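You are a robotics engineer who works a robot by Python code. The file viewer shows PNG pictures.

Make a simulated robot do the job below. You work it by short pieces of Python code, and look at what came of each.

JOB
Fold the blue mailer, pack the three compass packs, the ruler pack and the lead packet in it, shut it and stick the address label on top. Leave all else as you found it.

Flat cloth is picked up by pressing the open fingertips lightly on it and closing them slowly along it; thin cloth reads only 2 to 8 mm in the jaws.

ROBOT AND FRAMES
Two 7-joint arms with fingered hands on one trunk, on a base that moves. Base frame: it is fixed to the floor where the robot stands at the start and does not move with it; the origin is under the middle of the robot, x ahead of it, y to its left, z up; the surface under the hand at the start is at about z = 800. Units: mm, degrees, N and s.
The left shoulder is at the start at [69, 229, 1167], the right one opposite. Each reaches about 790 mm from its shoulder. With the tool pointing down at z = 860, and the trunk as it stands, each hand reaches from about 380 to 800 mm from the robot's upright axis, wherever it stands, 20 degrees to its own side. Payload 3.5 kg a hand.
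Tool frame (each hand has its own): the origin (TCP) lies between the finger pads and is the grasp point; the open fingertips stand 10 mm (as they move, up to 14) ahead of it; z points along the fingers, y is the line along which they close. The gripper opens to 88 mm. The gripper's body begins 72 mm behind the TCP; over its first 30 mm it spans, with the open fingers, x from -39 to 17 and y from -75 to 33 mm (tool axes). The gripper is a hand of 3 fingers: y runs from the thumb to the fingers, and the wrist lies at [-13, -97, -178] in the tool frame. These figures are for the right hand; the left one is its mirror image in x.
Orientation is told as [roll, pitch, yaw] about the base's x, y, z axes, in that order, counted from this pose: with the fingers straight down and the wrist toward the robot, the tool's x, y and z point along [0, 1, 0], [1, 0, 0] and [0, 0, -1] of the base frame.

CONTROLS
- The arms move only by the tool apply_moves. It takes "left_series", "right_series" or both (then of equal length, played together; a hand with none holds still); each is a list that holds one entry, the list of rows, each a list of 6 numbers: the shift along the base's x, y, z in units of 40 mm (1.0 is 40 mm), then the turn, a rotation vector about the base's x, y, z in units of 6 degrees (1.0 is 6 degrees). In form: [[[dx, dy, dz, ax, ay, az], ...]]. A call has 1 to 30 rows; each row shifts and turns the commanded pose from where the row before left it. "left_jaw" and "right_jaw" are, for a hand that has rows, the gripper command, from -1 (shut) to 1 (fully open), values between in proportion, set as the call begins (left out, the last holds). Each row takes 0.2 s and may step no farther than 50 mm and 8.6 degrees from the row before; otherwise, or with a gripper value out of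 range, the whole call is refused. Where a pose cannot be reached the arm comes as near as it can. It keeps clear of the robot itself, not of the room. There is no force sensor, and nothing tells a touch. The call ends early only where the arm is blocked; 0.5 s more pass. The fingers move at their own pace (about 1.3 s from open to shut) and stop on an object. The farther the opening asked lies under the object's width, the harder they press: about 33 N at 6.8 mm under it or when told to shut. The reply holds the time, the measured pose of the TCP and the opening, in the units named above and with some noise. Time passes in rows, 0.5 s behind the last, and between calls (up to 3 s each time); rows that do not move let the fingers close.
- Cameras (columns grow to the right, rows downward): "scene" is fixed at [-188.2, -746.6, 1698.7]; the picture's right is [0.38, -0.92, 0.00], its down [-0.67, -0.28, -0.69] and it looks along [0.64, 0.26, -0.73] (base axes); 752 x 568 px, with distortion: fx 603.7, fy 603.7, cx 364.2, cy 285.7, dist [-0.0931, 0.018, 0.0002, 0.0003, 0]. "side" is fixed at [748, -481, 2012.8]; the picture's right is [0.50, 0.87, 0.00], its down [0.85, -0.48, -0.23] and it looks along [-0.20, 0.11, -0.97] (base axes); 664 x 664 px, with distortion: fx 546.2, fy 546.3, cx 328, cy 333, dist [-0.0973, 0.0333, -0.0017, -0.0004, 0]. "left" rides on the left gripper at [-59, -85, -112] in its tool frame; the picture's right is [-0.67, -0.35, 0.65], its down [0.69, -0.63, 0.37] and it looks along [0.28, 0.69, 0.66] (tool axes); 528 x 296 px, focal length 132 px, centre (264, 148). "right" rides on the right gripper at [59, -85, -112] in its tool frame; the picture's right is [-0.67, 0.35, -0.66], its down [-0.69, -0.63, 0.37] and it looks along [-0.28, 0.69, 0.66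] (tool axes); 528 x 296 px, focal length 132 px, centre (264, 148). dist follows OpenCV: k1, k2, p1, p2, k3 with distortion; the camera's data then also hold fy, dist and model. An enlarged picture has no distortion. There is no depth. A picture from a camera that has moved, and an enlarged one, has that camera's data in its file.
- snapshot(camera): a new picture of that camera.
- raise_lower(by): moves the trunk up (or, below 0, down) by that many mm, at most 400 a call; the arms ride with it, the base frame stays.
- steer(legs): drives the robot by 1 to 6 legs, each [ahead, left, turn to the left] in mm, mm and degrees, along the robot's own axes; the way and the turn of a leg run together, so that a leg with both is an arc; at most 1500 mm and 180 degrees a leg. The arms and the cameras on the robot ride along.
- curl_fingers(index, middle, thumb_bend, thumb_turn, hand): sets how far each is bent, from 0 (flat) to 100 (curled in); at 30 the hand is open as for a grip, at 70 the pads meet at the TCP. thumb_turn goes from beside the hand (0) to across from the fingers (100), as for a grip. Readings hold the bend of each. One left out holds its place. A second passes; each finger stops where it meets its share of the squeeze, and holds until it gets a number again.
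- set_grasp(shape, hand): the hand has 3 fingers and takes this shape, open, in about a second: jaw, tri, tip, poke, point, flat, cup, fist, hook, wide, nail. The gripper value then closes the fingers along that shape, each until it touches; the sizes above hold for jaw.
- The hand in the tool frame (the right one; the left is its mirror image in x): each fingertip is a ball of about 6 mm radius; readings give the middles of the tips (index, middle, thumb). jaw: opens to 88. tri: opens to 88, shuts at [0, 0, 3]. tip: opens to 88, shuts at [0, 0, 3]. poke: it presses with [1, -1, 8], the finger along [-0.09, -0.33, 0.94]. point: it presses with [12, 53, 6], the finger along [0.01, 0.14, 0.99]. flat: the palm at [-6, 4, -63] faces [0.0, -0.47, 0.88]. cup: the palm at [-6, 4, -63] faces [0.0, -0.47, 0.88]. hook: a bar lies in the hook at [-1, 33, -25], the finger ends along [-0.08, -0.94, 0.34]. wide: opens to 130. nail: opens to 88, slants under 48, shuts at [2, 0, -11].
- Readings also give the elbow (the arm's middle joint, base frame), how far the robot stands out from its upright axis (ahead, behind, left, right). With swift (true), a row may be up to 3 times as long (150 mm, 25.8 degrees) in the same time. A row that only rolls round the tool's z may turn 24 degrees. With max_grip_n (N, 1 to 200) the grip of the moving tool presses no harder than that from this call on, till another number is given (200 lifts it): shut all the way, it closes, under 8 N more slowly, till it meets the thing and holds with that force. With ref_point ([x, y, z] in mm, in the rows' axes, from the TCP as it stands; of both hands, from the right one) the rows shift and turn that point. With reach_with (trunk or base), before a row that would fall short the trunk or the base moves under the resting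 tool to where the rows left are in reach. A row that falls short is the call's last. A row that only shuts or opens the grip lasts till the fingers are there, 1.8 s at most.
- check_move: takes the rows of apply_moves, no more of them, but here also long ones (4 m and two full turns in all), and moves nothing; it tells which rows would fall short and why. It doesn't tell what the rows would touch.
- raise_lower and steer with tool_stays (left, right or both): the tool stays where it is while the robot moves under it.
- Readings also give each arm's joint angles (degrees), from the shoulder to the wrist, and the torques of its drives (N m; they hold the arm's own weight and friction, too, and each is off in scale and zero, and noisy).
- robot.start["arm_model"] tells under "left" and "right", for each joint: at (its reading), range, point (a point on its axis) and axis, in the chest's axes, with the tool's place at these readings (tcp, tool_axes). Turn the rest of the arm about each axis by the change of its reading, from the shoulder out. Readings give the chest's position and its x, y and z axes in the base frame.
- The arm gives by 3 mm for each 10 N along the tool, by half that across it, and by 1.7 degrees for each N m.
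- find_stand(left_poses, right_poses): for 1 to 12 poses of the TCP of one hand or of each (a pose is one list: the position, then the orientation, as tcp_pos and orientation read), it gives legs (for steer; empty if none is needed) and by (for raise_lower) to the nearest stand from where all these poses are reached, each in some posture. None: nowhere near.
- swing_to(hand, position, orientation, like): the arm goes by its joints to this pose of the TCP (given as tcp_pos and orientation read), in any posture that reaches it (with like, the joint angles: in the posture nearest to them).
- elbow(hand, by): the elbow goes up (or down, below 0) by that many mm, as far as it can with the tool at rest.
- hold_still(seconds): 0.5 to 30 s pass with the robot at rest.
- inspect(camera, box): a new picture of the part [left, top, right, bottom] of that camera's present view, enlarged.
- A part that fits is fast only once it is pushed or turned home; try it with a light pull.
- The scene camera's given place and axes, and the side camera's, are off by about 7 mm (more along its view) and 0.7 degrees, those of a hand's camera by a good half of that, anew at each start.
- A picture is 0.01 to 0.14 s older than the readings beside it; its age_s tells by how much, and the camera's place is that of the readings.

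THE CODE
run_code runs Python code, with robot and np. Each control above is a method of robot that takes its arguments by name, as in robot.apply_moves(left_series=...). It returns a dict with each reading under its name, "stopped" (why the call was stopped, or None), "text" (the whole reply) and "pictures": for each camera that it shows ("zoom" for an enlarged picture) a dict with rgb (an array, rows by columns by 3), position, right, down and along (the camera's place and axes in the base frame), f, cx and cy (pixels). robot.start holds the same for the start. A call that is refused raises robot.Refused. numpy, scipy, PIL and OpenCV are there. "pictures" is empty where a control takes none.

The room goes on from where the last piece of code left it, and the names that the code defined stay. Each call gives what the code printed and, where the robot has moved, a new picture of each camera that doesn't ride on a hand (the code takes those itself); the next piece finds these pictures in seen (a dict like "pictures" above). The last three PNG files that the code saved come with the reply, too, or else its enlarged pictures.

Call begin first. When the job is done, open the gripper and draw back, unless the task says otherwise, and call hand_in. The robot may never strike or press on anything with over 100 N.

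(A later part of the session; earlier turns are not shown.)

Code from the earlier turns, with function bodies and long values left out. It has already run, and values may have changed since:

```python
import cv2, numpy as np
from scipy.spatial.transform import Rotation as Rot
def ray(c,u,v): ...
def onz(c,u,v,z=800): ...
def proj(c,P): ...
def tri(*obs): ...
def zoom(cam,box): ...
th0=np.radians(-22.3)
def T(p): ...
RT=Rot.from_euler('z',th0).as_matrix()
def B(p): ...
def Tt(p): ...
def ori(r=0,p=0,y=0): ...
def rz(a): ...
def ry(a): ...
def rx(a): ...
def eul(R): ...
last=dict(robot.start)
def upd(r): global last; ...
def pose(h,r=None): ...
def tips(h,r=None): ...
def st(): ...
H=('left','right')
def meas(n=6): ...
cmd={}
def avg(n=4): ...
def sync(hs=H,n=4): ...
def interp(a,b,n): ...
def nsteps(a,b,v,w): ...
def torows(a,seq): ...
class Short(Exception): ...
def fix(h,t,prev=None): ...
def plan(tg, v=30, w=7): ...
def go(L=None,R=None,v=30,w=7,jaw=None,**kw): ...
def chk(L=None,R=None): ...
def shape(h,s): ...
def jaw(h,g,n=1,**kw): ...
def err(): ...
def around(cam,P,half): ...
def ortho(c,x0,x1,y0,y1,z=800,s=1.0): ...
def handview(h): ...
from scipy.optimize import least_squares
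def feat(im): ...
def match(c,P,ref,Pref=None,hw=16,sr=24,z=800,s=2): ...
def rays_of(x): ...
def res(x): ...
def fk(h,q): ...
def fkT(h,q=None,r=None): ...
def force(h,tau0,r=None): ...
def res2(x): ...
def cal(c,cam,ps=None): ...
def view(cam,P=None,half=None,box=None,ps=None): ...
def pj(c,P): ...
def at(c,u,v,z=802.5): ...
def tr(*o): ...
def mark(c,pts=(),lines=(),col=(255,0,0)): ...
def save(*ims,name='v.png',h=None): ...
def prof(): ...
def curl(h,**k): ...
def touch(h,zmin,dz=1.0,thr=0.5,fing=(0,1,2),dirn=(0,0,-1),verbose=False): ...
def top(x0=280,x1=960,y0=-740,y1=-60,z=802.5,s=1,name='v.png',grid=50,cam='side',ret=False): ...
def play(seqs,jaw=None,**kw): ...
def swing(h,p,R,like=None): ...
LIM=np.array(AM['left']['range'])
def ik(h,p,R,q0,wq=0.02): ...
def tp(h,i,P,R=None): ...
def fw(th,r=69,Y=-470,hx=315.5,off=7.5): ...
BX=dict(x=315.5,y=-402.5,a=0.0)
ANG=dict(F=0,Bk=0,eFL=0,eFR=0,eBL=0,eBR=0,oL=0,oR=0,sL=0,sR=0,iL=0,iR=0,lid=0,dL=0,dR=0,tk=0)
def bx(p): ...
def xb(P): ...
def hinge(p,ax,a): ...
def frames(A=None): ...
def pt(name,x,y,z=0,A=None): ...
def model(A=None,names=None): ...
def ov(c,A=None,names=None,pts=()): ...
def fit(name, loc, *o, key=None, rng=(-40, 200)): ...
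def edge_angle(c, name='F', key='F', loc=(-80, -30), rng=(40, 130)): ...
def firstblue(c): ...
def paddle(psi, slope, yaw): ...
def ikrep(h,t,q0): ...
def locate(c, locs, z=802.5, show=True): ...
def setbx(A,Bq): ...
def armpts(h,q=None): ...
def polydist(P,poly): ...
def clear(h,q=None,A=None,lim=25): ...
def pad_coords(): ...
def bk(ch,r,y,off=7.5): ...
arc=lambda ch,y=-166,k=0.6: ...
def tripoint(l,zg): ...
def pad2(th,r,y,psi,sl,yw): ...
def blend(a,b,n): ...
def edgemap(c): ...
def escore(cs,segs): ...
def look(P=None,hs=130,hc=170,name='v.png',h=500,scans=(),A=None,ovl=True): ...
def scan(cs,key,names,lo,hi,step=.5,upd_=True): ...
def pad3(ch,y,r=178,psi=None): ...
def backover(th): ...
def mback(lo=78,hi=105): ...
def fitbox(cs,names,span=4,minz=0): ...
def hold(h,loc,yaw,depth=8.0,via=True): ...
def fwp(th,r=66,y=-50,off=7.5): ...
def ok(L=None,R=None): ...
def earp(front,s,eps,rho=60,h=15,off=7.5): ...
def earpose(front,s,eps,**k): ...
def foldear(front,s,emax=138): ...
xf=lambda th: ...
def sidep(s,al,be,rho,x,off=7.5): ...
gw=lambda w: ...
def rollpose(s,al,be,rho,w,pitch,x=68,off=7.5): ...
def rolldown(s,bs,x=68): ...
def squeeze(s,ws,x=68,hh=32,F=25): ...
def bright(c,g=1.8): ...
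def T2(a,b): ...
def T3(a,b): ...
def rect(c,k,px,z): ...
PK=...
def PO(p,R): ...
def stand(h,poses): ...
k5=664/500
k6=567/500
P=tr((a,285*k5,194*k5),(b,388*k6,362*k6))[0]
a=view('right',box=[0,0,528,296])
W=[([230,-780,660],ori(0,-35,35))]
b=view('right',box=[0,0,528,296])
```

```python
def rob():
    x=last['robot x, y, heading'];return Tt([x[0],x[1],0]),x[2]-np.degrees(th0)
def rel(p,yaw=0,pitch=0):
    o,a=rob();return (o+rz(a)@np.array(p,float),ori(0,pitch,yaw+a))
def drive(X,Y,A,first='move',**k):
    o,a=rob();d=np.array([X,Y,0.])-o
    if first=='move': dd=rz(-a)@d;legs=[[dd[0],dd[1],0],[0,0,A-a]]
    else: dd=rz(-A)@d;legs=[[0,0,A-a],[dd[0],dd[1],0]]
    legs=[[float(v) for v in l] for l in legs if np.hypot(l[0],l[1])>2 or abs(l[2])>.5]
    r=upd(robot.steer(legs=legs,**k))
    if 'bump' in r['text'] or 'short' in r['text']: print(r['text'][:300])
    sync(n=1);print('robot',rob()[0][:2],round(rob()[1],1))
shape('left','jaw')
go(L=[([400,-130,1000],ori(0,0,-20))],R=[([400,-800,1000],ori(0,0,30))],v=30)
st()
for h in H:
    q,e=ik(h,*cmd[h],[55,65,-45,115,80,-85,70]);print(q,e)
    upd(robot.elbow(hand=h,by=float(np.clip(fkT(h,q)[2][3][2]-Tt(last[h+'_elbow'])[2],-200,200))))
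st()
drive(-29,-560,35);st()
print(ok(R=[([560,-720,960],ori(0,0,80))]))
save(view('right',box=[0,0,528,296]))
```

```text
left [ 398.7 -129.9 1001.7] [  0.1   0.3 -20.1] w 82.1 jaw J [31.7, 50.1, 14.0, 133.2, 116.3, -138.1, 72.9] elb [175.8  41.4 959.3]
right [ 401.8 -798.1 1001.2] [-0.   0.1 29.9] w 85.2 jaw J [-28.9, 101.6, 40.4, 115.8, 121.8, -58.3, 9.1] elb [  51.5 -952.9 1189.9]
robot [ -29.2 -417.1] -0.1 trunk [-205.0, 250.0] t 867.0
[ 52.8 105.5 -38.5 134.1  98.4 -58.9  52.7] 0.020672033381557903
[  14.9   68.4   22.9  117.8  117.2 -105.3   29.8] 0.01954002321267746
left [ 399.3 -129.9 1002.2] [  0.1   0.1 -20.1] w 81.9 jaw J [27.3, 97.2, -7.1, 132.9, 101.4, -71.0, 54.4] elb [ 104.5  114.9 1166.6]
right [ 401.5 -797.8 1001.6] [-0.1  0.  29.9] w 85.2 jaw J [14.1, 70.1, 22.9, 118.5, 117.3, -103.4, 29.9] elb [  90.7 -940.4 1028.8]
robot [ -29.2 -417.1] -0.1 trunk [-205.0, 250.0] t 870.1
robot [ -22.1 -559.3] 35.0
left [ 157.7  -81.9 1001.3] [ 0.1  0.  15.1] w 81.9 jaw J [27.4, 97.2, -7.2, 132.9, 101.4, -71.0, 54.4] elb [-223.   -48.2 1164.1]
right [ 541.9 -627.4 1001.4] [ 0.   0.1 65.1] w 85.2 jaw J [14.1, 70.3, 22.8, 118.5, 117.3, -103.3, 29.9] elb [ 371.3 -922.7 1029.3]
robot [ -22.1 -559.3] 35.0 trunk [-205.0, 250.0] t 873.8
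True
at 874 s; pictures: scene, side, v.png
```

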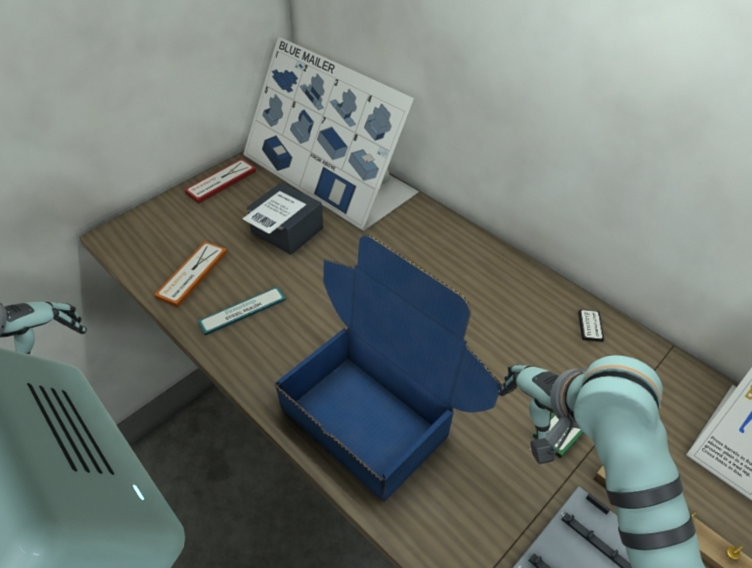

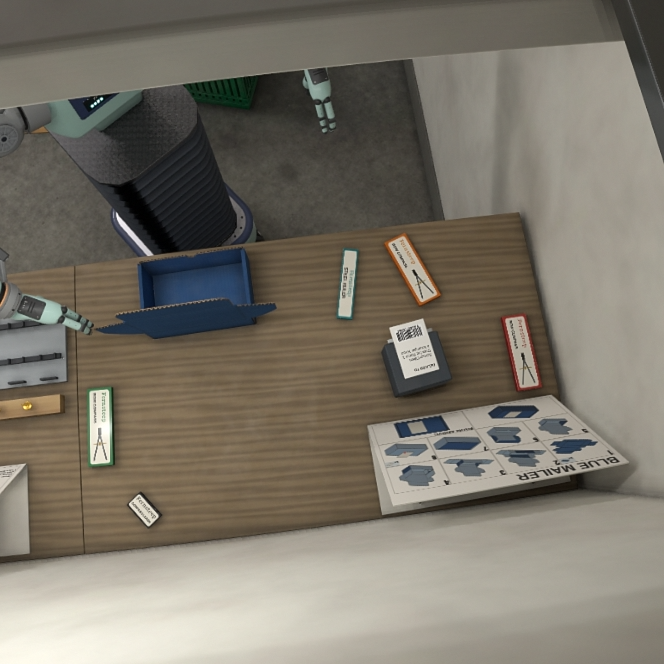

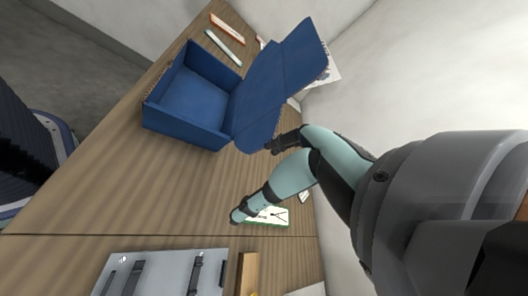

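```python
go(R=[([530,-690,1000],cmd['right'][1]),([570,-720,960],ori(0,0,80))],v=20)
drive(85,-560,35);st()
g=PK['green'];Rg=ori(0,0,90+g['an'])
def Pk(d,z,dx=0): return np.array([d['c'][0],d['c'][1],z])+rz(d['an'])@[dx,0,0]
assert ok(R=[(Pk(g,880),Rg),(Pk(g,810),Rg)])
go(R=[(Pk(g,880),Rg)],v=25,jaw={'right':gw(76)},max_grip_n=200);sync(['right'],1)
go(R=[(Pk(g,835),Rg)],v=12);clear('right');print(tips('right'))
def outline(d,z=None):
    z=d['c'][2] if z is None else z
    return np.array([[d['c'][0],d['c'][1],z]+rz(d['an'])@[a*d['L']/2,b*d['W']/2,0] for a,b in[(1,1),(1,-1),(-1,-1),(-1,1),(1,1)]])
c2=view('side',bx([80,0,60]),110);c1=view('scene',bx([80,0,90]),170);fitbox([c2,c1],['F','oL','oR','iL','iR'],span=2)
save(mark(view('right',g['c'],130),tips('right'),[outline(g,812.5)]),ov(c1),h=380)
```

```text
robot [  80.9 -562. ] 34.9
left [ 265.6  -81.8 1001.4] [ 0.1  0.  15. ] w 81.9 jaw J [27.4, 97.4, -7.0, 132.9, 101.7, -71.0, 54.3] elb [-119.3  -51.7 1166.1]
right [ 677.9 -721.8  960.1] [-0.1  0.1 79.7] w 85.2 jaw J [6.1, 63.7, 33.8, 102.7, 130.4, -115.1, 0.4] elb [ 449.5 -934.2 1000. ]
robot [  80.9 -562. ] 34.9 trunk [-204.0, 251.0] t 878.0
right clear []
[[ 733.  -605.2  830.5]
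 [ 747.4 -605.1  831.9]
 [ 734.7 -693.   831.3]]
{'x': 397.1, 'y': -402.3, 'a': 1.1} score 0.098
at 882 s; pictures: scene, side, v.png
```

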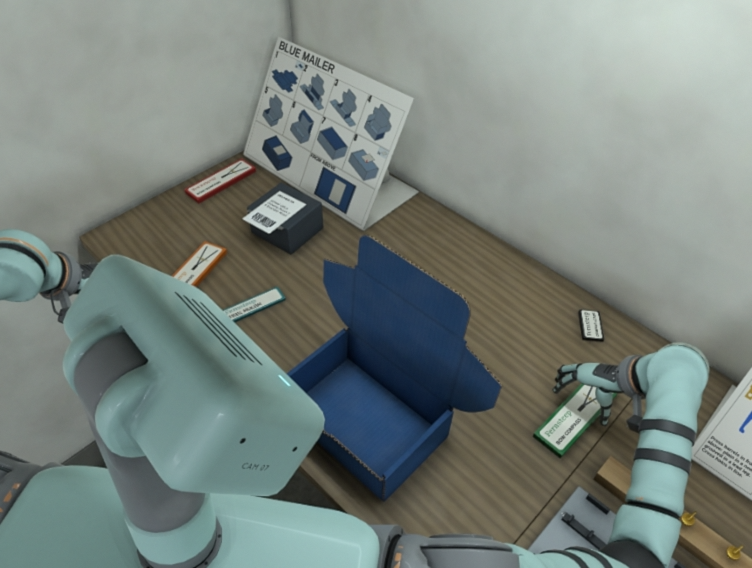

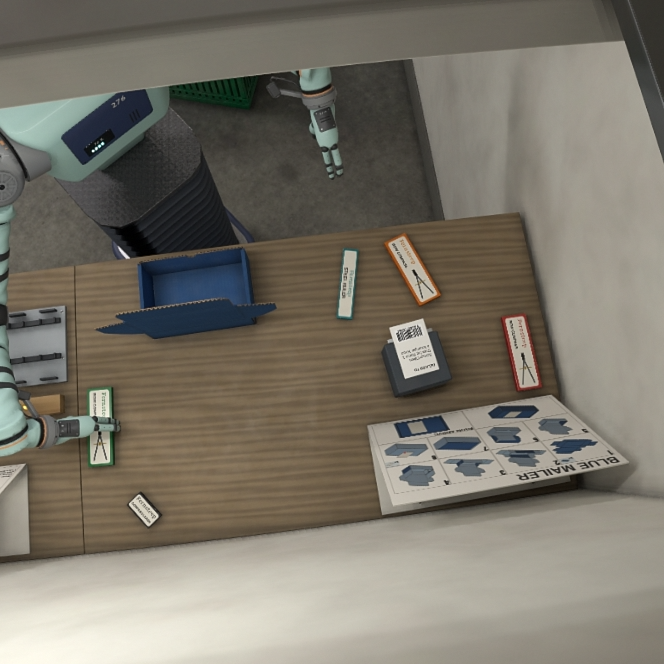

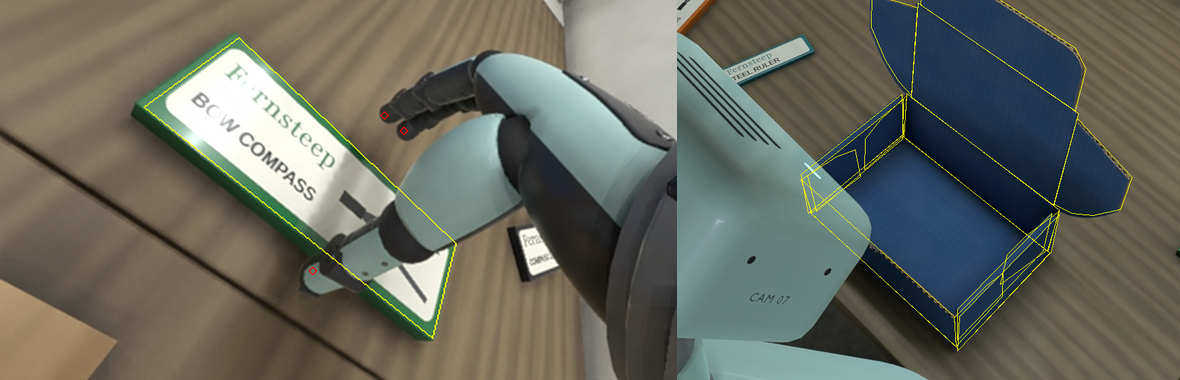

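```python
def pick(h,d,R,z=810.8,F=20,up=45,dx=0):
    k='L' if h=='left' else 'R'
    go(**{k:[(Pk(d,820,dx),R)]},v=8);e=cmd[h][0][2]-pose(h)[0][2]
    go(**{k:[(Pk(d,z+np.clip(e,-2,2)*0.5,dx),R)]},v=3);print('tips z',tips(h)[:,2])
    jaw(h,-1,n=6,max_grip_n=F);print('width',last[h+'_grip_width'],last[h+'_fingertips'])
    go(**{k:[cmd[h][0]+[0,0,12]]},v=4);go(**{k:[cmd[h][0]+[0,0,up-12]]},v=10);print('width',last[h+'_grip_width'])
pick('right',g,Rg,dx=-1)
save(view('right',cmd['right'][0],150),view('side',cmd['right'][0],70),h=380)
```

```text
tips z [805.9 807.3 806.7]
width 48.3 [[5.4, 28.6, 2.9], [-10.4, 28.9, 3.5], [-0.2, -33.6, 3.3]]
width 48.3
at 889 s; pictures: scene, side, v.png
```

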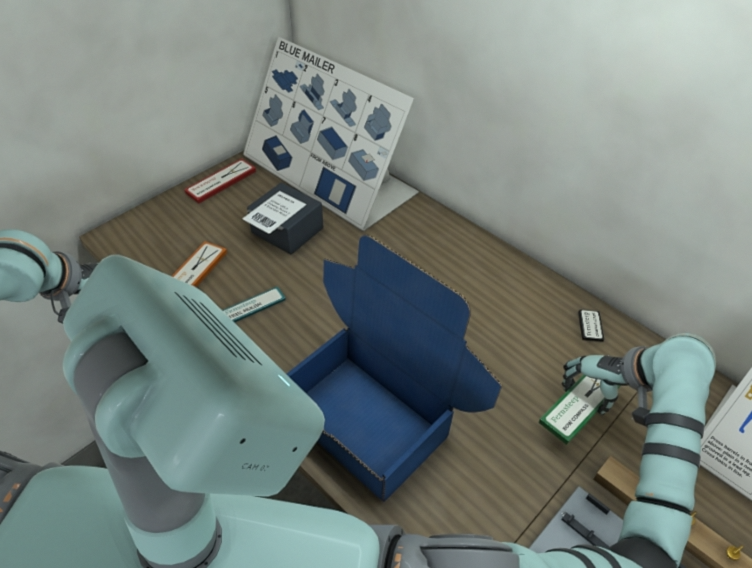

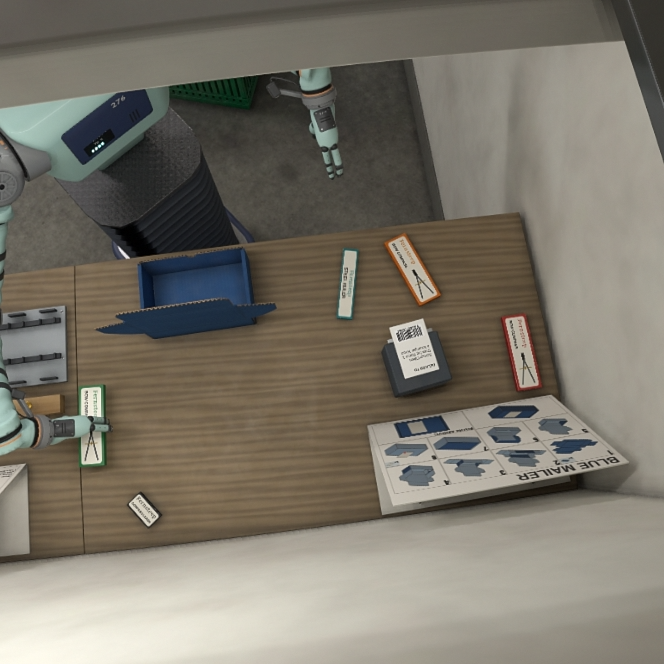

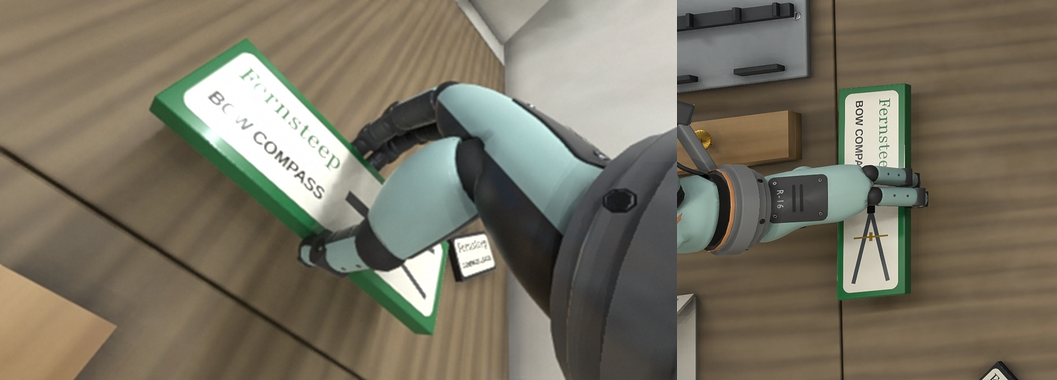

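```python
go(R=[[738,-660,900],([610,-770,935],Rg)],v=22)
drive(-60,-440,0);st()
def inbox(x,y,h,yaw=0): return (bx([x,y,h]),ori(0,0,yaw+BX['a']))
W=[([400,-660,935],ori(0,0,30)),inbox(60,-40,135),inbox(84,0,120)]
assert ok(R=W+[inbox(84,0,14)])
go(R=W,v=25,w=6);st();clear('right')
c2=view('side',bx([80,0,60]),90);c1=view('scene',bx([80,0,90]),150);save(ov(c2),ov(c1),h=400)
```

```text
robot [ -58.1 -439.4] -0.2
left [ 365.7 -150.2 1002.3] [  0.1   0.1 -19.9] w 81.9 jaw J [27.5, 97.1, -7.3, 132.8, 101.5, -71.1, 54.3] elb [  72.9   94.  1163.5]
right [ 255.3 -916.3  933.3] [ 0.   0.  53.1] w 48.3 jaw J [-10.8, 58.4, 44.9, 110.4, 139.1, -118.8, -9.0] elb [ -47.3 -947.6  985.9]
robot [ -58.1 -439.4] -0.2 trunk [-205.0, 250.0] t 894.9
left [ 366.2 -149.8 1001.2] [  0.1   0.1 -19.9] w 81.9 jaw J [27.4, 97.3, -7.1, 133.1, 101.4, -71.0, 54.6] elb [  70.1   95.8 1163.2]
right [ 481.  -399.7  922. ] [-0.2  0.3  1.1] w 46.5 jaw J [72.4, 16.0, -48.2, 93.0, 69.6, -124.3, 109.2] elb [ 296.4 -670.3 1009.6]
robot [ -58.1 -439.4] -0.2 trunk [-205.0, 250.0] t 900.2
right clear []
at 900 s; pictures: scene, side, v.png
```

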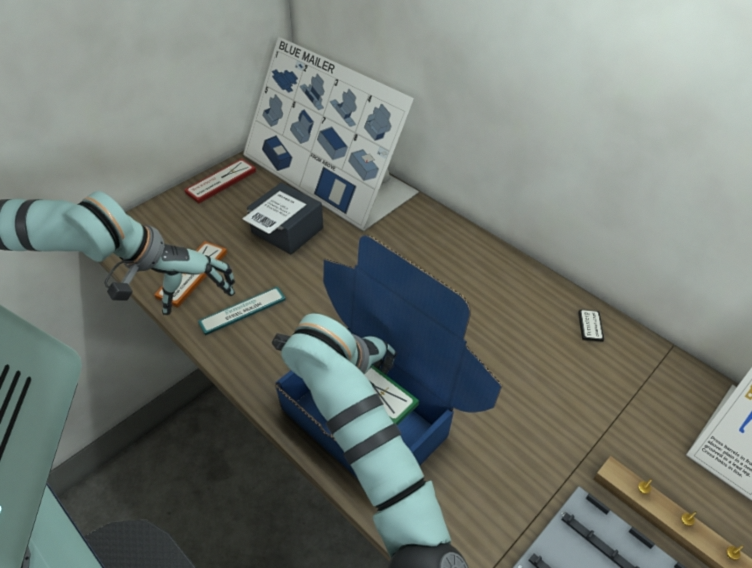

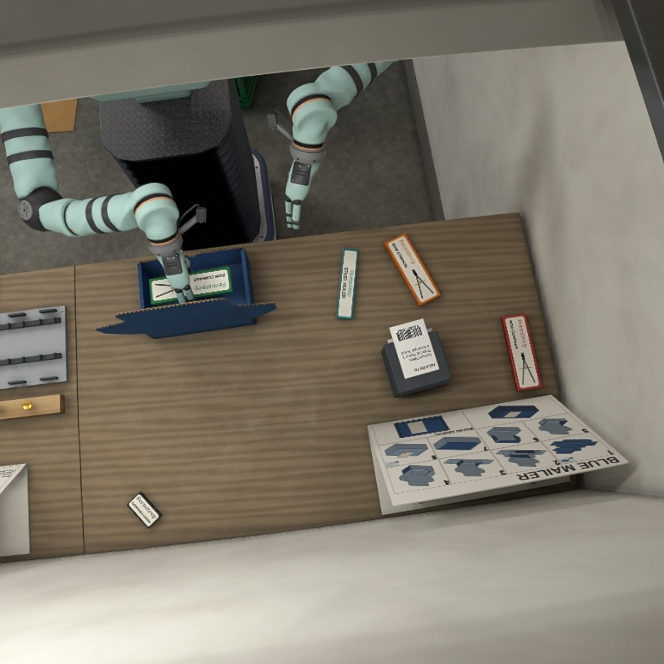

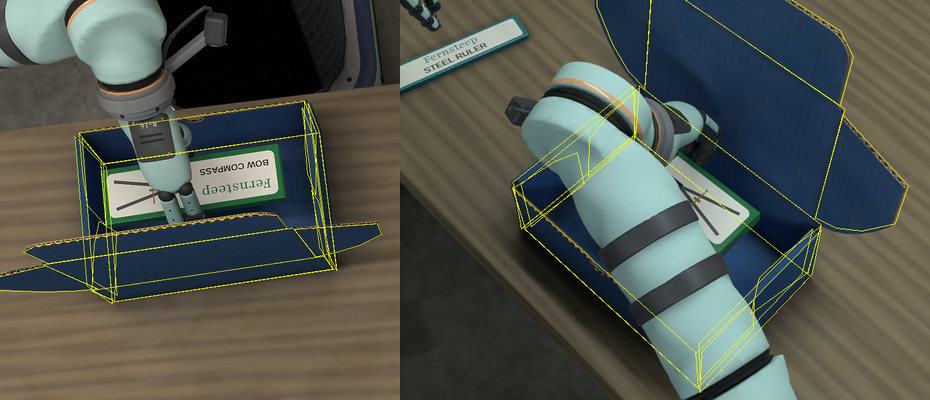

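```python
def put(h,x,y,hh,wopen,yaw=0,vup=16):
    k='L' if h=='left' else 'R'
    go(**{k:[inbox(x,y,hh+14,yaw)]},v=14);clear(h,lim=12);e=cmd[h][0][2]-pose(h)[0][2]
    go(**{k:[inbox(x,y,hh+np.clip(e,-2,2)*0.5,yaw)]},v=3);print('at',xb(pose(h)[0]),last[h+'_grip_width'])
    jaw(h,gw(wopen),n=4);print(last[h+'_grip_width'])
    go(**{k:[inbox(x,y,hh+20,yaw)]},v=7);go(**{k:[inbox(x-10,y,135,yaw)]},v=vup)
put('right',84,0,12.6,68)
go(R=[([380,-660,960],ori(0,0,20))],v=30)
c2=view('side',bx([80,0,40]),70);save(ov(c2,names=['base']),h=420)
```

```text
right clear []
at [85.2  0.7 12.6] 44.8
67.4
at 911 s; pictures: scene, side, v.png
```

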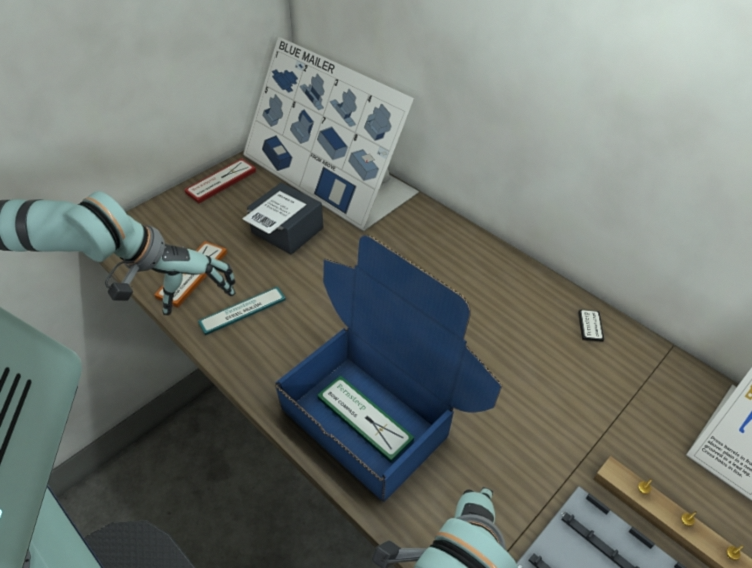

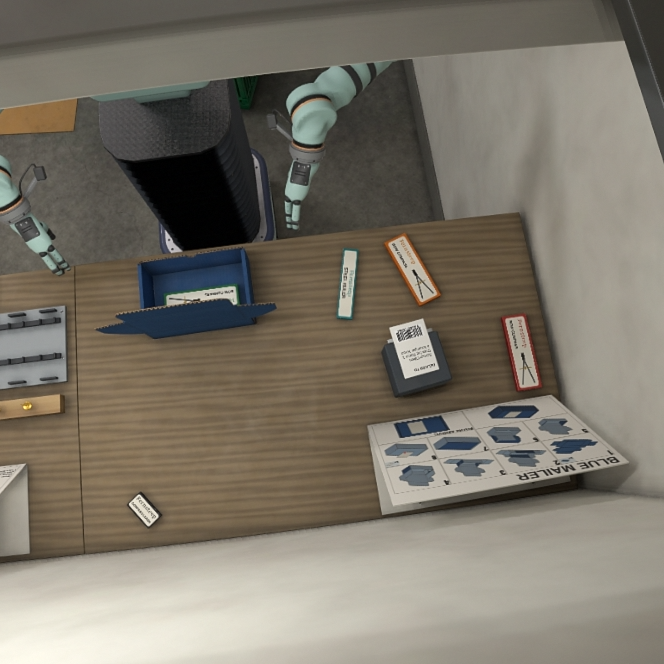

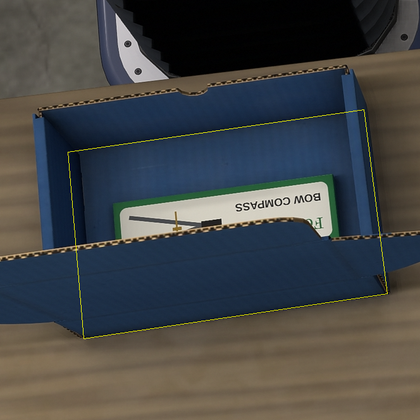

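```python
go(R=[([330,-800,980],ori(0,0,25))],v=30)
drive(-60,-310,0)
o=PK['orange'];Ro=ori(0,0,-90+o['an'])
assert ok(L=[(Pk(o,930),Ro),(Pk(o,810),Ro)])
go(L=[(Pk(o,930),Ro)],v=25,w=6,jaw={'left':gw(76)},max_grip_n=200);st();sync(['left'],1)
go(L=[(Pk(o,835),Ro)],v=14);print(tips('left'))
save(mark(view('left',o['c'],130),tips('left'),[outline(o,812.5)]),h=330)
```

```text
robot [ -60.6 -314.4] -0.4
left [466.1  95.3 929. ] [  0.2  -0.1 -70.6] w 75.5 jaw J [44.7, 69.6, -17.1, 73.9, 137.2, -103.7, -31.9] elb [ 160.8  183.3 1060.9]
right [ 327.3 -672.2  981.4] [ 0.   0.3 25.1] w 67.4 jaw J [9.1, 60.5, 28.7, 130.4, 114.3, -112.9, 42.3] elb [  38.3 -818.3  982.8]
robot [ -60.6 -314.4] -0.4 trunk [-205.0, 249.0] t 917.9
[[476.6  56.3 831.8]
 [490.1  60.4 832.2]
 [451.3 141.3 831.9]]
at 920 s; pictures: scene, side, v.png
```

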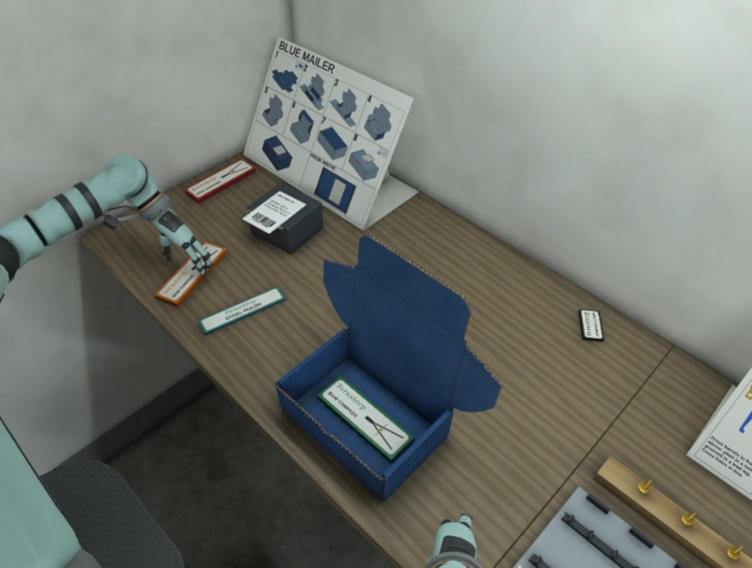

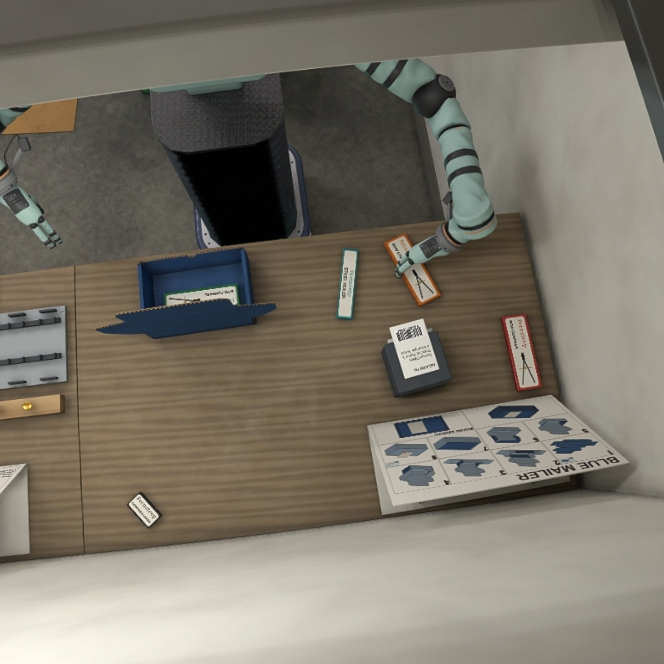

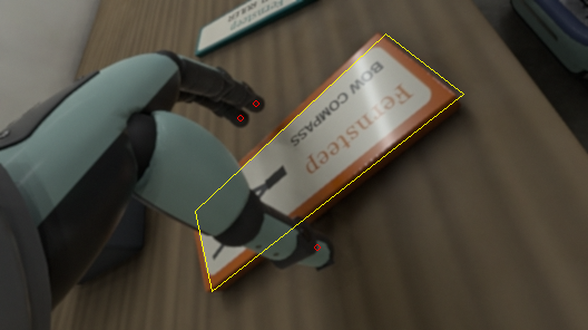

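```python
pick('left',o,Ro,up=120,dx=-1)
W=[([440,-150,935],ori(0,0,-30)),inbox(60,40,135),inbox(84,0,120)]
assert ok(L=W+[inbox(84,0,26)])
go(L=W,v=25,w=6);st();clear('left')
c2=view('side',bx([80,0,60]),90);c1=view('scene',bx([80,0,90]),150);save(ov(c2),ov(c1),h=360)
```

```text
tips z [807.9 808.3 808. ]
width 46.2 [[-5.2, 31.2, 2.9], [9.0, 30.7, 3.1], [-0.8, -31.6, 3.5]]
width 46.0
left [ 481.8 -399.6  921.2] [-0.3  0.3  1. ] w 45.3 jaw J [84.5, 14.7, -61.0, 83.8, 74.2, -114.1, 116.1] elb [ 313.9 -110.4 1057.4]
right [ 327.8 -673.   981.1] [ 0.   0.3 25.1] w 67.4 jaw J [9.2, 60.7, 28.6, 130.6, 114.3, -112.8, 42.6] elb [  38.6 -818.8  984.6]
robot [ -60.6 -314.4] -0.4 trunk [-205.0, 249.0] t 933.1
left clear []
at 933 s; pictures: scene, side, v.png
```

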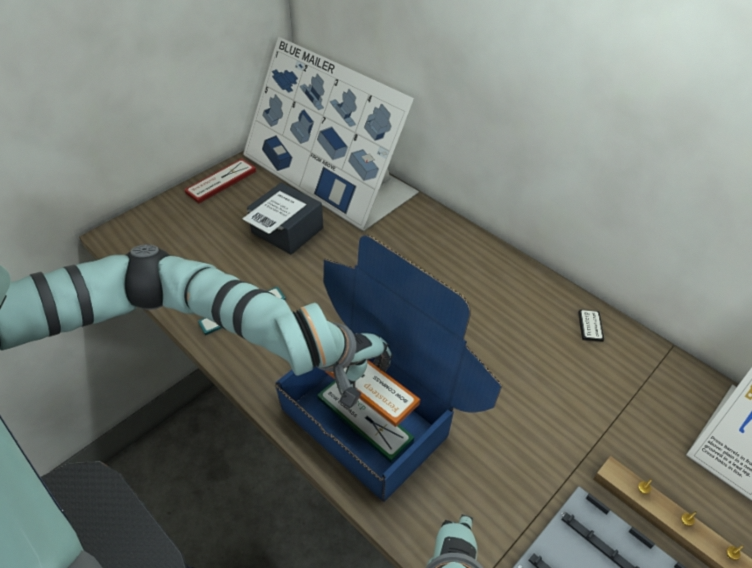

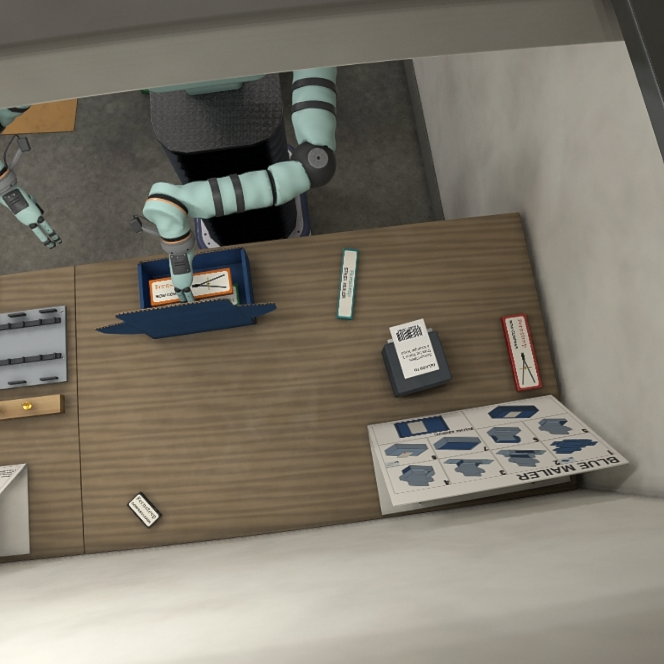

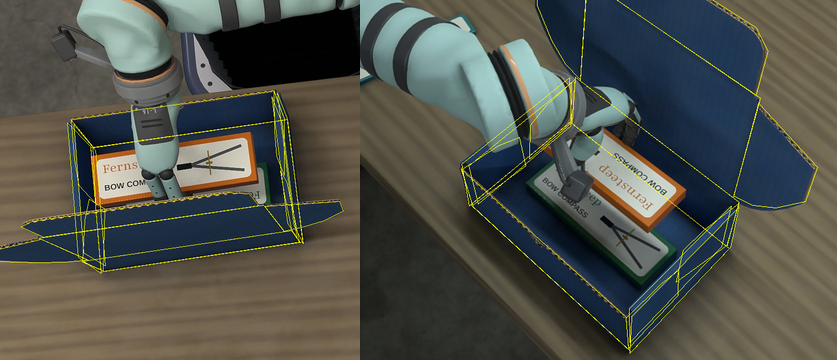

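```python
import inspect as I
print(PK,BX,ANG)
st()
```

```text
{'red': {'c': array([696.1, 311.7, 814. ]), 'L': np.float64(172.99105601323703), 'W': np.float64(53.418011565507236), 'an': np.float64(0.21461395169662012)}, 'orange': {'c': array([467. ,  96.2, 814. ]), 'L': np.float64(171.35183454667364), 'W': np.float64(53.27607555843637), 'an': np.float64(19.34265814544385)}, 'ruler': {'c': array([480.8, -58.4, 808. ]), 'L': np.float64(172.77189818605913), 'W': np.float64(35.578931620407175), 'an': np.float64(-13.150447394085433)}, 'green': {'c': array([ 737.7, -649. ,  814. ]), 'L': np.float64(171.71909342874926), 'W': np.float64(55.096171121372116), 'an': np.float64(-2.0193015169692785)}, 'lead': {'c': array([ 927.8, -564.2,  809. ]), 'L': np.float64(69.44483425861027), 'W': np.float64(38.670257345321396), 'an': np.float64(38.152221400529186)}} {'x': 397.1322036151223, 'y': -402.30277322912116, 'a': 1.0671875490559164} {'F': 86, 'Bk': 85.0, 'eFL': 96.0, 'eFR': 89.5, 'eBL': 94.0, 'eBR': 97.5, 'oL': 90, 'oR': 90, 'sL': 90, 'sR': 90, 'iL': 90, 'iR': 90, 'lid': 0, 'dL': 0, 'dR': 0, 'tk': 0}
left [ 481.8 -399.6  921.2] [-0.3  0.3  1. ] w 45.3 jaw J [84.5, 14.7, -61.0, 83.8, 74.2, -114.1, 116.1] elb [ 313.9 -110.4 1057.4]
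right [ 327.8 -673.   981.1] [ 0.   0.3 25.1] w 67.4 jaw J [9.2, 60.7, 28.6, 130.6, 114.3, -112.8, 42.6] elb [  38.6 -818.8  984.6]
robot [ -60.6 -314.4] -0.4 trunk [-205.0, 249.0] t 933.1
at 933 s; pictures: none, as the robot has not moved
```

```python
put('left',84,0,25,68)
st()
c2,c1=look(ovl=False,hs=100,hc=120)
```

```text
left clear []
at [83.5  0.7 26.2] 45.3
68.9
left [ 471.3 -399.   937.2] [-0.3  0.1  0.9] w 68.9 jaw J [84.1, 14.5, -58.4, 86.6, 76.5, -119.5, 118.7] elb [ 314.  -110.3 1060.9]
right [ 327.9 -673.3  980.9] [ 0.   0.3 25.1] w 67.4 jaw J [9.2, 60.6, 28.6, 130.5, 114.3, -112.8, 42.5] elb [  36.7 -817.9  984.7]
robot [ -60.6 -314.4] -0.4 trunk [-205.0, 249.0] t 941.0
at 941 s; pictures: scene, side, v.png
```

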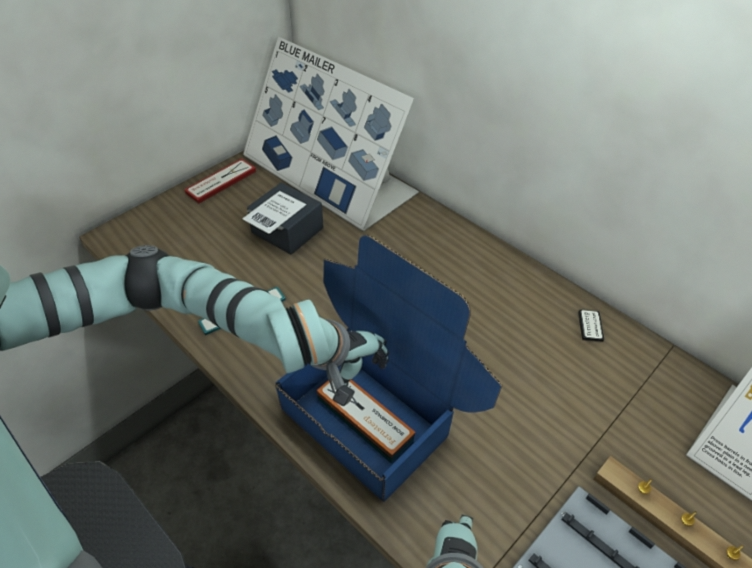

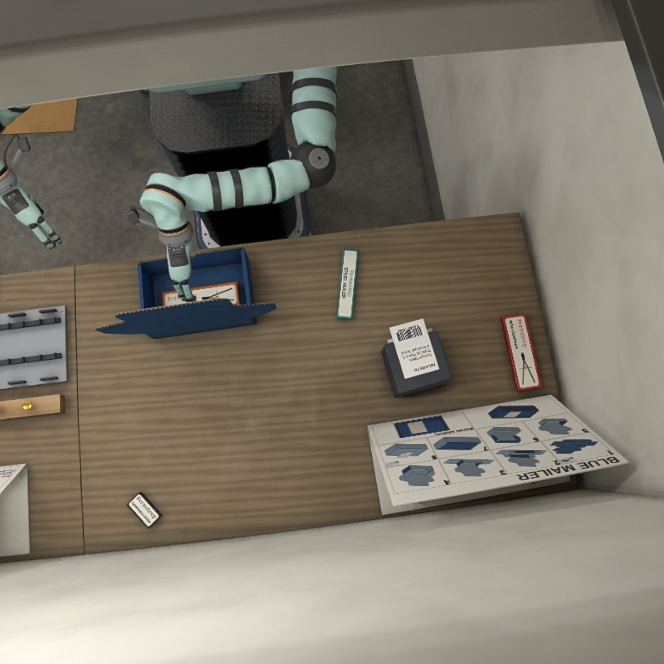

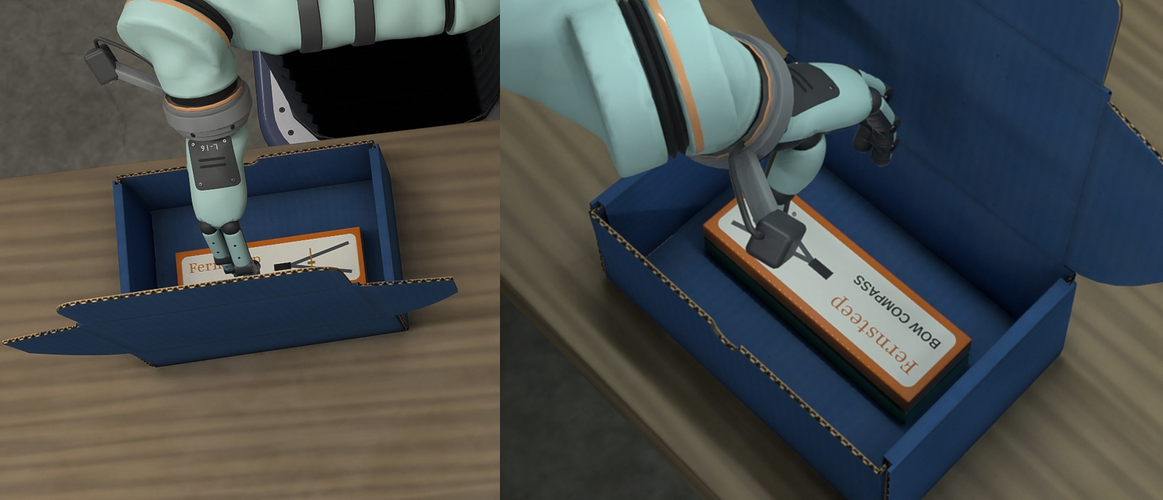

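```python
print(last['chest position'],last['chest axes'],last['stands out'])
def vread(X,Y,A,dz=0):
    o,a=rob();c=Tt(last['chest position']);C=RT.T@np.array(last['chest axes']).T
    Rr=rz(A-a);c2=np.array([X,Y,0])+Rr@(c-o)+[0,0,dz];C2=Rr@C
    r=dict(last);r['chest position']=B(c2);r['chest axes']=(RT@C2).T;return r
def ikv(h,p,R,q0,r,wq=0.02):
    q0=np.clip(np.array(q0,float),LIM[:,0]+1,LIM[:,1]-1)
    def f(q):
        a,b,_,_=fkT(h,q,r);return np.r_[a-p,np.degrees(Rot.from_matrix(b@R.T).as_rotvec())*3,(q-q0)*wq]
    s=least_squares(f,q0,bounds=(LIM[:,0],LIM[:,1]));return s.x,np.linalg.norm(s.fun[:6])
def follow(h,way,q0,r,n=6):
    # continuous ik along waypoints
    q=np.array(q0,float);out=[]
    for a,b in zip(way[:-1],way[1:]):
        rv=Rot.from_matrix(b[1]@a[1].T).as_rotvec()
        for t in np.linspace(0,1,n+1)[1:]:
            q,e=ikv(h,a[0]*(1-t)+b[0]*t,Rot.from_rotvec(rv*t).as_matrix()@a[1],q,r,0.05)
        pts=fkT(h,q,r)[2];print('  e%.1f'%e,q.round(),'elb',pts[3].round(),'wr',pts[6].round())
    return q
d=PK['red']
q0=last['left_joint angles']
for S in ((100,-150,-30),(110,-150,0),(110,-250,0),(110,-250,20),(110,-100,-15)):
    r=vread(*S);o,a=rob()
    p0=np.array([S[0],S[1],0])+rz(S[2]-a)@(cmd['left'][0]-o);R0=rz(S[2]-a)@cmd['left'][1]
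    print(S)
    follow('left',[(p0,R0),(Pk(d,950,-150),ori(0,0,45)),(Pk(d,900,-35),ori(0,0,90)),(Pk(d,811,-35),ori(0,0,90))],q0,r)
```

```text
[-153.2, -276.1, 1127.6] [[0.9113, -0.3763, -0.1671], [0.3819, 0.9242, 0.0019], [0.1538, -0.0655, 0.9859]] [593.0, 264.0, 300.0, 585.0]
(100, -150, -30)
  e0.1 [-65.  48.  68. 125.  88. -71.  52.] elb [ 164.  323. 1116.] wr [ 481.  305. 1084.]
  e0.0 [-53.  82.  45. 106.  80. -91. 124.] elb [ 342.  326. 1151.] wr [ 619.  262. 1034.]
  e0.0 [-41.  85.  19. 101.  68. -78. 129.] elb [ 368.  319. 1129.] wr [619. 262. 945.]
(110, -150, 0)
  e0.1 [ 48. 107. -48. 124.  84. -84. 117.] elb [ 227.  379. 1209.] wr [ 493.  274. 1084.]
  e0.0 [  69.   69.  -61.   82.  100. -128.  162.] elb [ 385.  319. 1108.] wr [ 650.  248. 1034.]
  e0.0 [  62.   63.  -62.   76.   87. -115.  158.] elb [ 389.  307. 1063.] wr [650. 248. 945.]
(110, -250, 0)
  e0.1 [ 41. 114. -50. 110.  84. -61.  95.] elb [ 204.  273. 1234.] wr [ 493.  274. 1084.]
  e0.0 [  65.   73.  -56.   69.   88. -113.  139.] elb [ 366.  234. 1106.] wr [ 650.  248. 1034.]
  e0.0 [  59.   66.  -58.   62.   79. -100.  137.] elb [ 374.  220. 1064.] wr [650. 248. 945.]
(110, -250, 20)
  e0.0 [  64.   64.  -43.   91.   81. -114.  116.] elb [ 216.  279. 1085.] wr [ 509.  258. 1084.]
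  e19.9 [  91.   23.  -60.   11.   71. -103.  131.] elb [ 388.  107. 1107.] wr [ 648.  240. 1034.]
  e30.2 [ 84.  22. -79.  11.  83. -89. 132.] elb [ 380.  106. 1063.] wr [635. 237. 948.]
(110, -100, -15)
  e0.1 [   4.   40.   45.  136.  100. -160.  103.] elb [285. 320. 903.] wr [ 485.  289. 1084.]
  e0.1 [  21.   61.    4.  105.   99. -164.  166.] elb [383. 345. 987.] wr [ 634.  253. 1034.]
  e0.0 [  17.   54.   -1.   99.   69. -137.  146.] elb [364. 331. 950.] wr [634. 253. 945.]
at 941 s; pictures: none, as the robot has not moved
```

```python
Lw=[(np.array([420,-390,975.]),ori(0,0,0)),(np.array([400,-60,985.]),ori(0,0,20))]
Rw=[(np.array([290,-720,990.]),ori(0,0,20)),(np.array([240,-760,1000.]),ori(0,0,10))]
if ok(Lw,Rw):
    go(Lw,Rw,v=35);st()
    drive(108,-250,0);st()
    c=view('side',Pk(PK['red'],812),70);c1=view('scene',Pk(PK['red'],812),70)
    save(mark(c,outline(PK['red'],813)),mark(c1,outline(PK['red'],813)),h=500)
```

```text
left [400.1 -57.1 986.7] [-0.4  0.1  6.2] w 68.9 jaw J [53.4, 76.6, -29.5, 132.7, 94.1, -109.1, 103.6] elb [ 165.4  189.7 1104.7]
right [ 241.5 -758.8 1000.6] [-0.1  0.2 -3.5] w 67.4 jaw J [-14.6, 57.2, 57.5, 137.8, 116.2, -119.1, 59.2] elb [ -70.2 -814.8  990.2]
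robot [ -60.6 -314.4] -0.4 trunk [-205.0, 249.0] t 944.8
robot [ 112.  -246.2] 0.0
left [571.9   7.9 987.4] [-0.2  0.2  6.5] w 68.9 jaw J [53.6, 76.6, -29.8, 132.9, 94.1, -109.5, 104.5] elb [ 337.4  253.3 1101.9]
right [ 411.4 -693.7 1000.7] [ 0.   0.  -3.6] w 67.4 jaw J [-14.5, 57.0, 57.6, 137.8, 116.1, -119.1, 59.1] elb [ 101.7 -750.2  993.8]
robot [ 112.  -246.2] 0.0 trunk [-205.0, 249.0] t 947.4
at 947 s; pictures: scene, side, v.png
```

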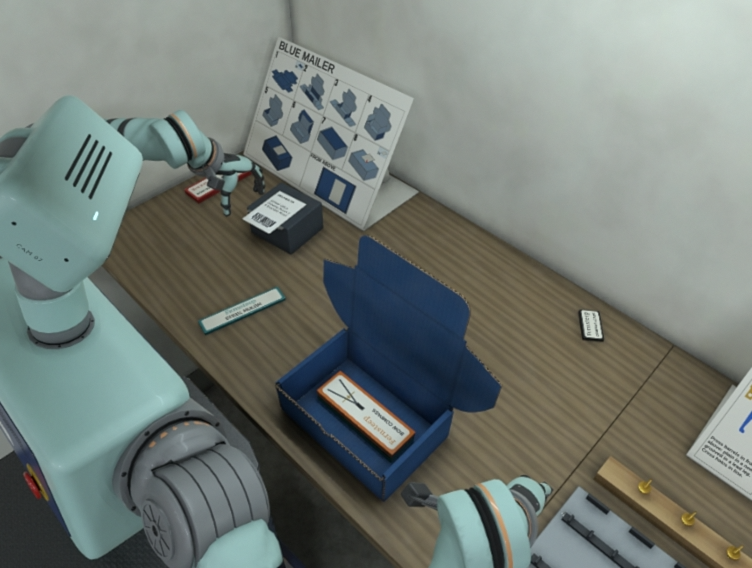

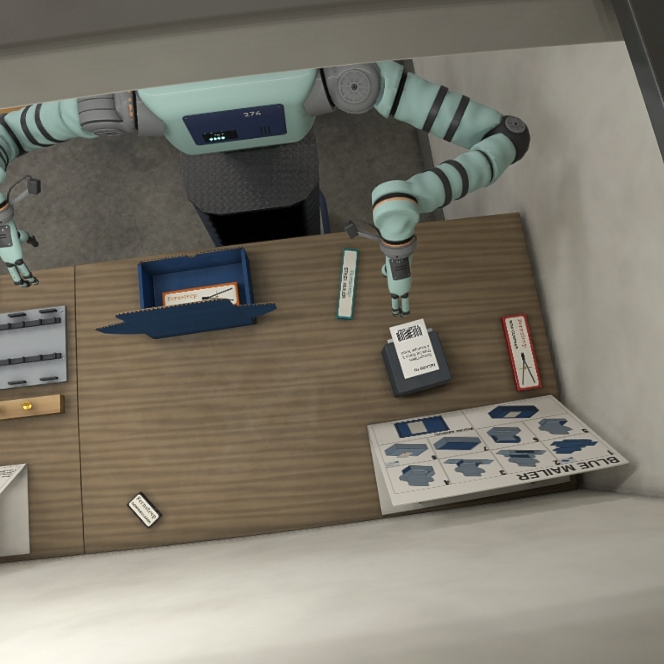

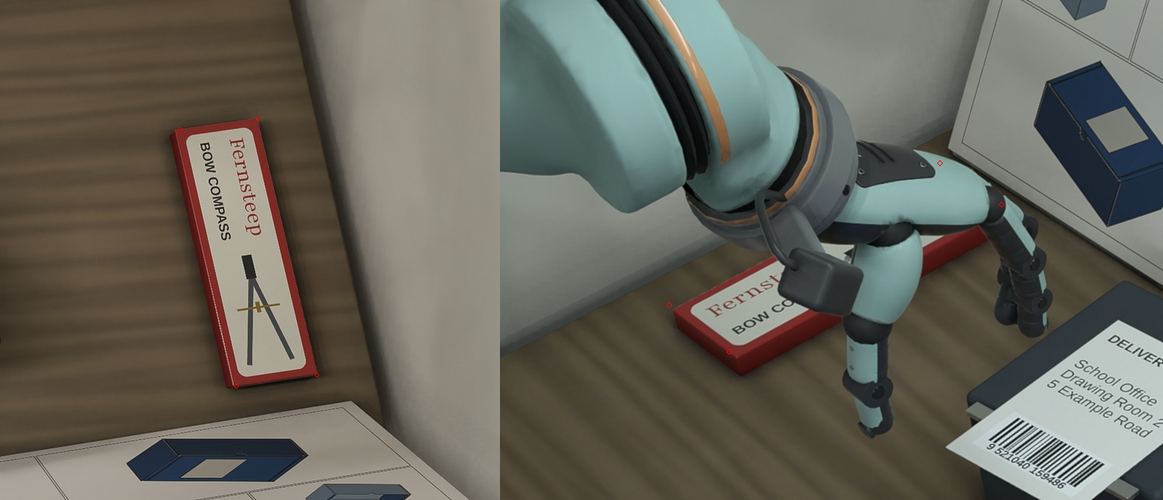

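```python
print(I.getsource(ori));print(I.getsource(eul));print(R0)
import types
fs=[f for f in globals().values() if isinstance(f,types.FunctionType) and f.__globals__ is globals()]
G=set()
def names(co):
    s=set(co.co_names)
    for k in co.co_consts:
        if isinstance(k,types.CodeType): s|=names(k)
    return s
import dis
def gl(co):
    s={i.argval for i in dis.get_instructions(co) if i.opname=='LOAD_GLOBAL'}
    for k in co.co_consts:
        if isinstance(k,types.CodeType): s|=gl(k)
    return s
for f in fs: G|=gl(f.__code__)
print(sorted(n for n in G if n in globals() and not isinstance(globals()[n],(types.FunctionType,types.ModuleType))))
print([f.__name__ for f in fs if 'R0' in gl(f.__code__)])
save(c,h=200)
```

```text
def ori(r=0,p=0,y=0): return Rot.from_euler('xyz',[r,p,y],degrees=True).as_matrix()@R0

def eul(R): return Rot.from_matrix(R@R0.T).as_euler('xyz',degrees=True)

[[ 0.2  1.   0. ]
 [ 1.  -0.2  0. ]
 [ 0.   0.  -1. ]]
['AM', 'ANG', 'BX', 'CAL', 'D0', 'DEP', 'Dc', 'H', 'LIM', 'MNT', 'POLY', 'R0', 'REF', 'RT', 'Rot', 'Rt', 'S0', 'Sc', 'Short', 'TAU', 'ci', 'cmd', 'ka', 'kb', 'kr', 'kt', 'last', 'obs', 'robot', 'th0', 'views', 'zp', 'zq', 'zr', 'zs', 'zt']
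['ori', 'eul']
at 947 s; pictures: v.png
```

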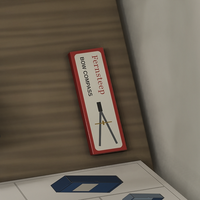

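```python
R0=np.array([[0,1,0],[1,0,0],[0,0,-1.]])
sync();st();print(eul(cmd['left'][1]),eul(cmd['right'][1]))
d=PK['red']
way=[(np.array([580,170,985.]),ori(0,0,45)),(Pk(d,930,-45),ori(0,0,90)),(Pk(d,860,-30),ori(0,0,90)),(Pk(d,811,-30),ori(0,0,90))]
follow('left',[cmd['left']]+way,last['left_joint angles'],last)
ok(way)
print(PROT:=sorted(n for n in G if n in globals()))
save(c,h=200)
```

```text
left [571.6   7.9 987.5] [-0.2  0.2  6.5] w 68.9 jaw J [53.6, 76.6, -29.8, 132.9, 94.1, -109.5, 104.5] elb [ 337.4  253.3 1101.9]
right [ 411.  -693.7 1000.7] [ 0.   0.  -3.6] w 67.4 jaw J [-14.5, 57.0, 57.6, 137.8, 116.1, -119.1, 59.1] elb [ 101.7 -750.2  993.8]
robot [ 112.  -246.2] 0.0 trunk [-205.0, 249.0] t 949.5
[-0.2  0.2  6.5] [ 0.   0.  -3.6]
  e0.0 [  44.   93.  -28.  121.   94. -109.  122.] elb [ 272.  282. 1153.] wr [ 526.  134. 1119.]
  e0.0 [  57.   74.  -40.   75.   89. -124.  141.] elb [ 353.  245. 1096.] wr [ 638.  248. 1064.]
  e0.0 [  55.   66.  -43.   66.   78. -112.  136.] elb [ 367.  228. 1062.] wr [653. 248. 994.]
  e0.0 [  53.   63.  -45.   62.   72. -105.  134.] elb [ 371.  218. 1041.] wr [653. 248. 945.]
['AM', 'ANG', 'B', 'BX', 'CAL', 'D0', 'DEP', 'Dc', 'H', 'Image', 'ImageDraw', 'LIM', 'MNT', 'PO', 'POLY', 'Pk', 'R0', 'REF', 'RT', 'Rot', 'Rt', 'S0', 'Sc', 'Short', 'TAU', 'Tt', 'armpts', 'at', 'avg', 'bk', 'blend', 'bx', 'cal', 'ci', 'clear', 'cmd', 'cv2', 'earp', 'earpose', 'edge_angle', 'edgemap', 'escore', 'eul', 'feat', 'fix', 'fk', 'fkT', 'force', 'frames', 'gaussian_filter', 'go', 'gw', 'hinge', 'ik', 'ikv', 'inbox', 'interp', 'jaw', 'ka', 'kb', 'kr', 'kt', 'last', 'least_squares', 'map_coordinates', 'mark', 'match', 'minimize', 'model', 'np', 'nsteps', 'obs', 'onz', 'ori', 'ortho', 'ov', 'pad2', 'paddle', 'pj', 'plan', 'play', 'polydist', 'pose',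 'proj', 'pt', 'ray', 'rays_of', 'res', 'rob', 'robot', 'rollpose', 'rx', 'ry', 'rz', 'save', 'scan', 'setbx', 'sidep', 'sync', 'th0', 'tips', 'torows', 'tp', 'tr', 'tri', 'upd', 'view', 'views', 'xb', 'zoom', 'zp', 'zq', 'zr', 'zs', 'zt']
at 949 s; pictures: scene, side, v.png
```

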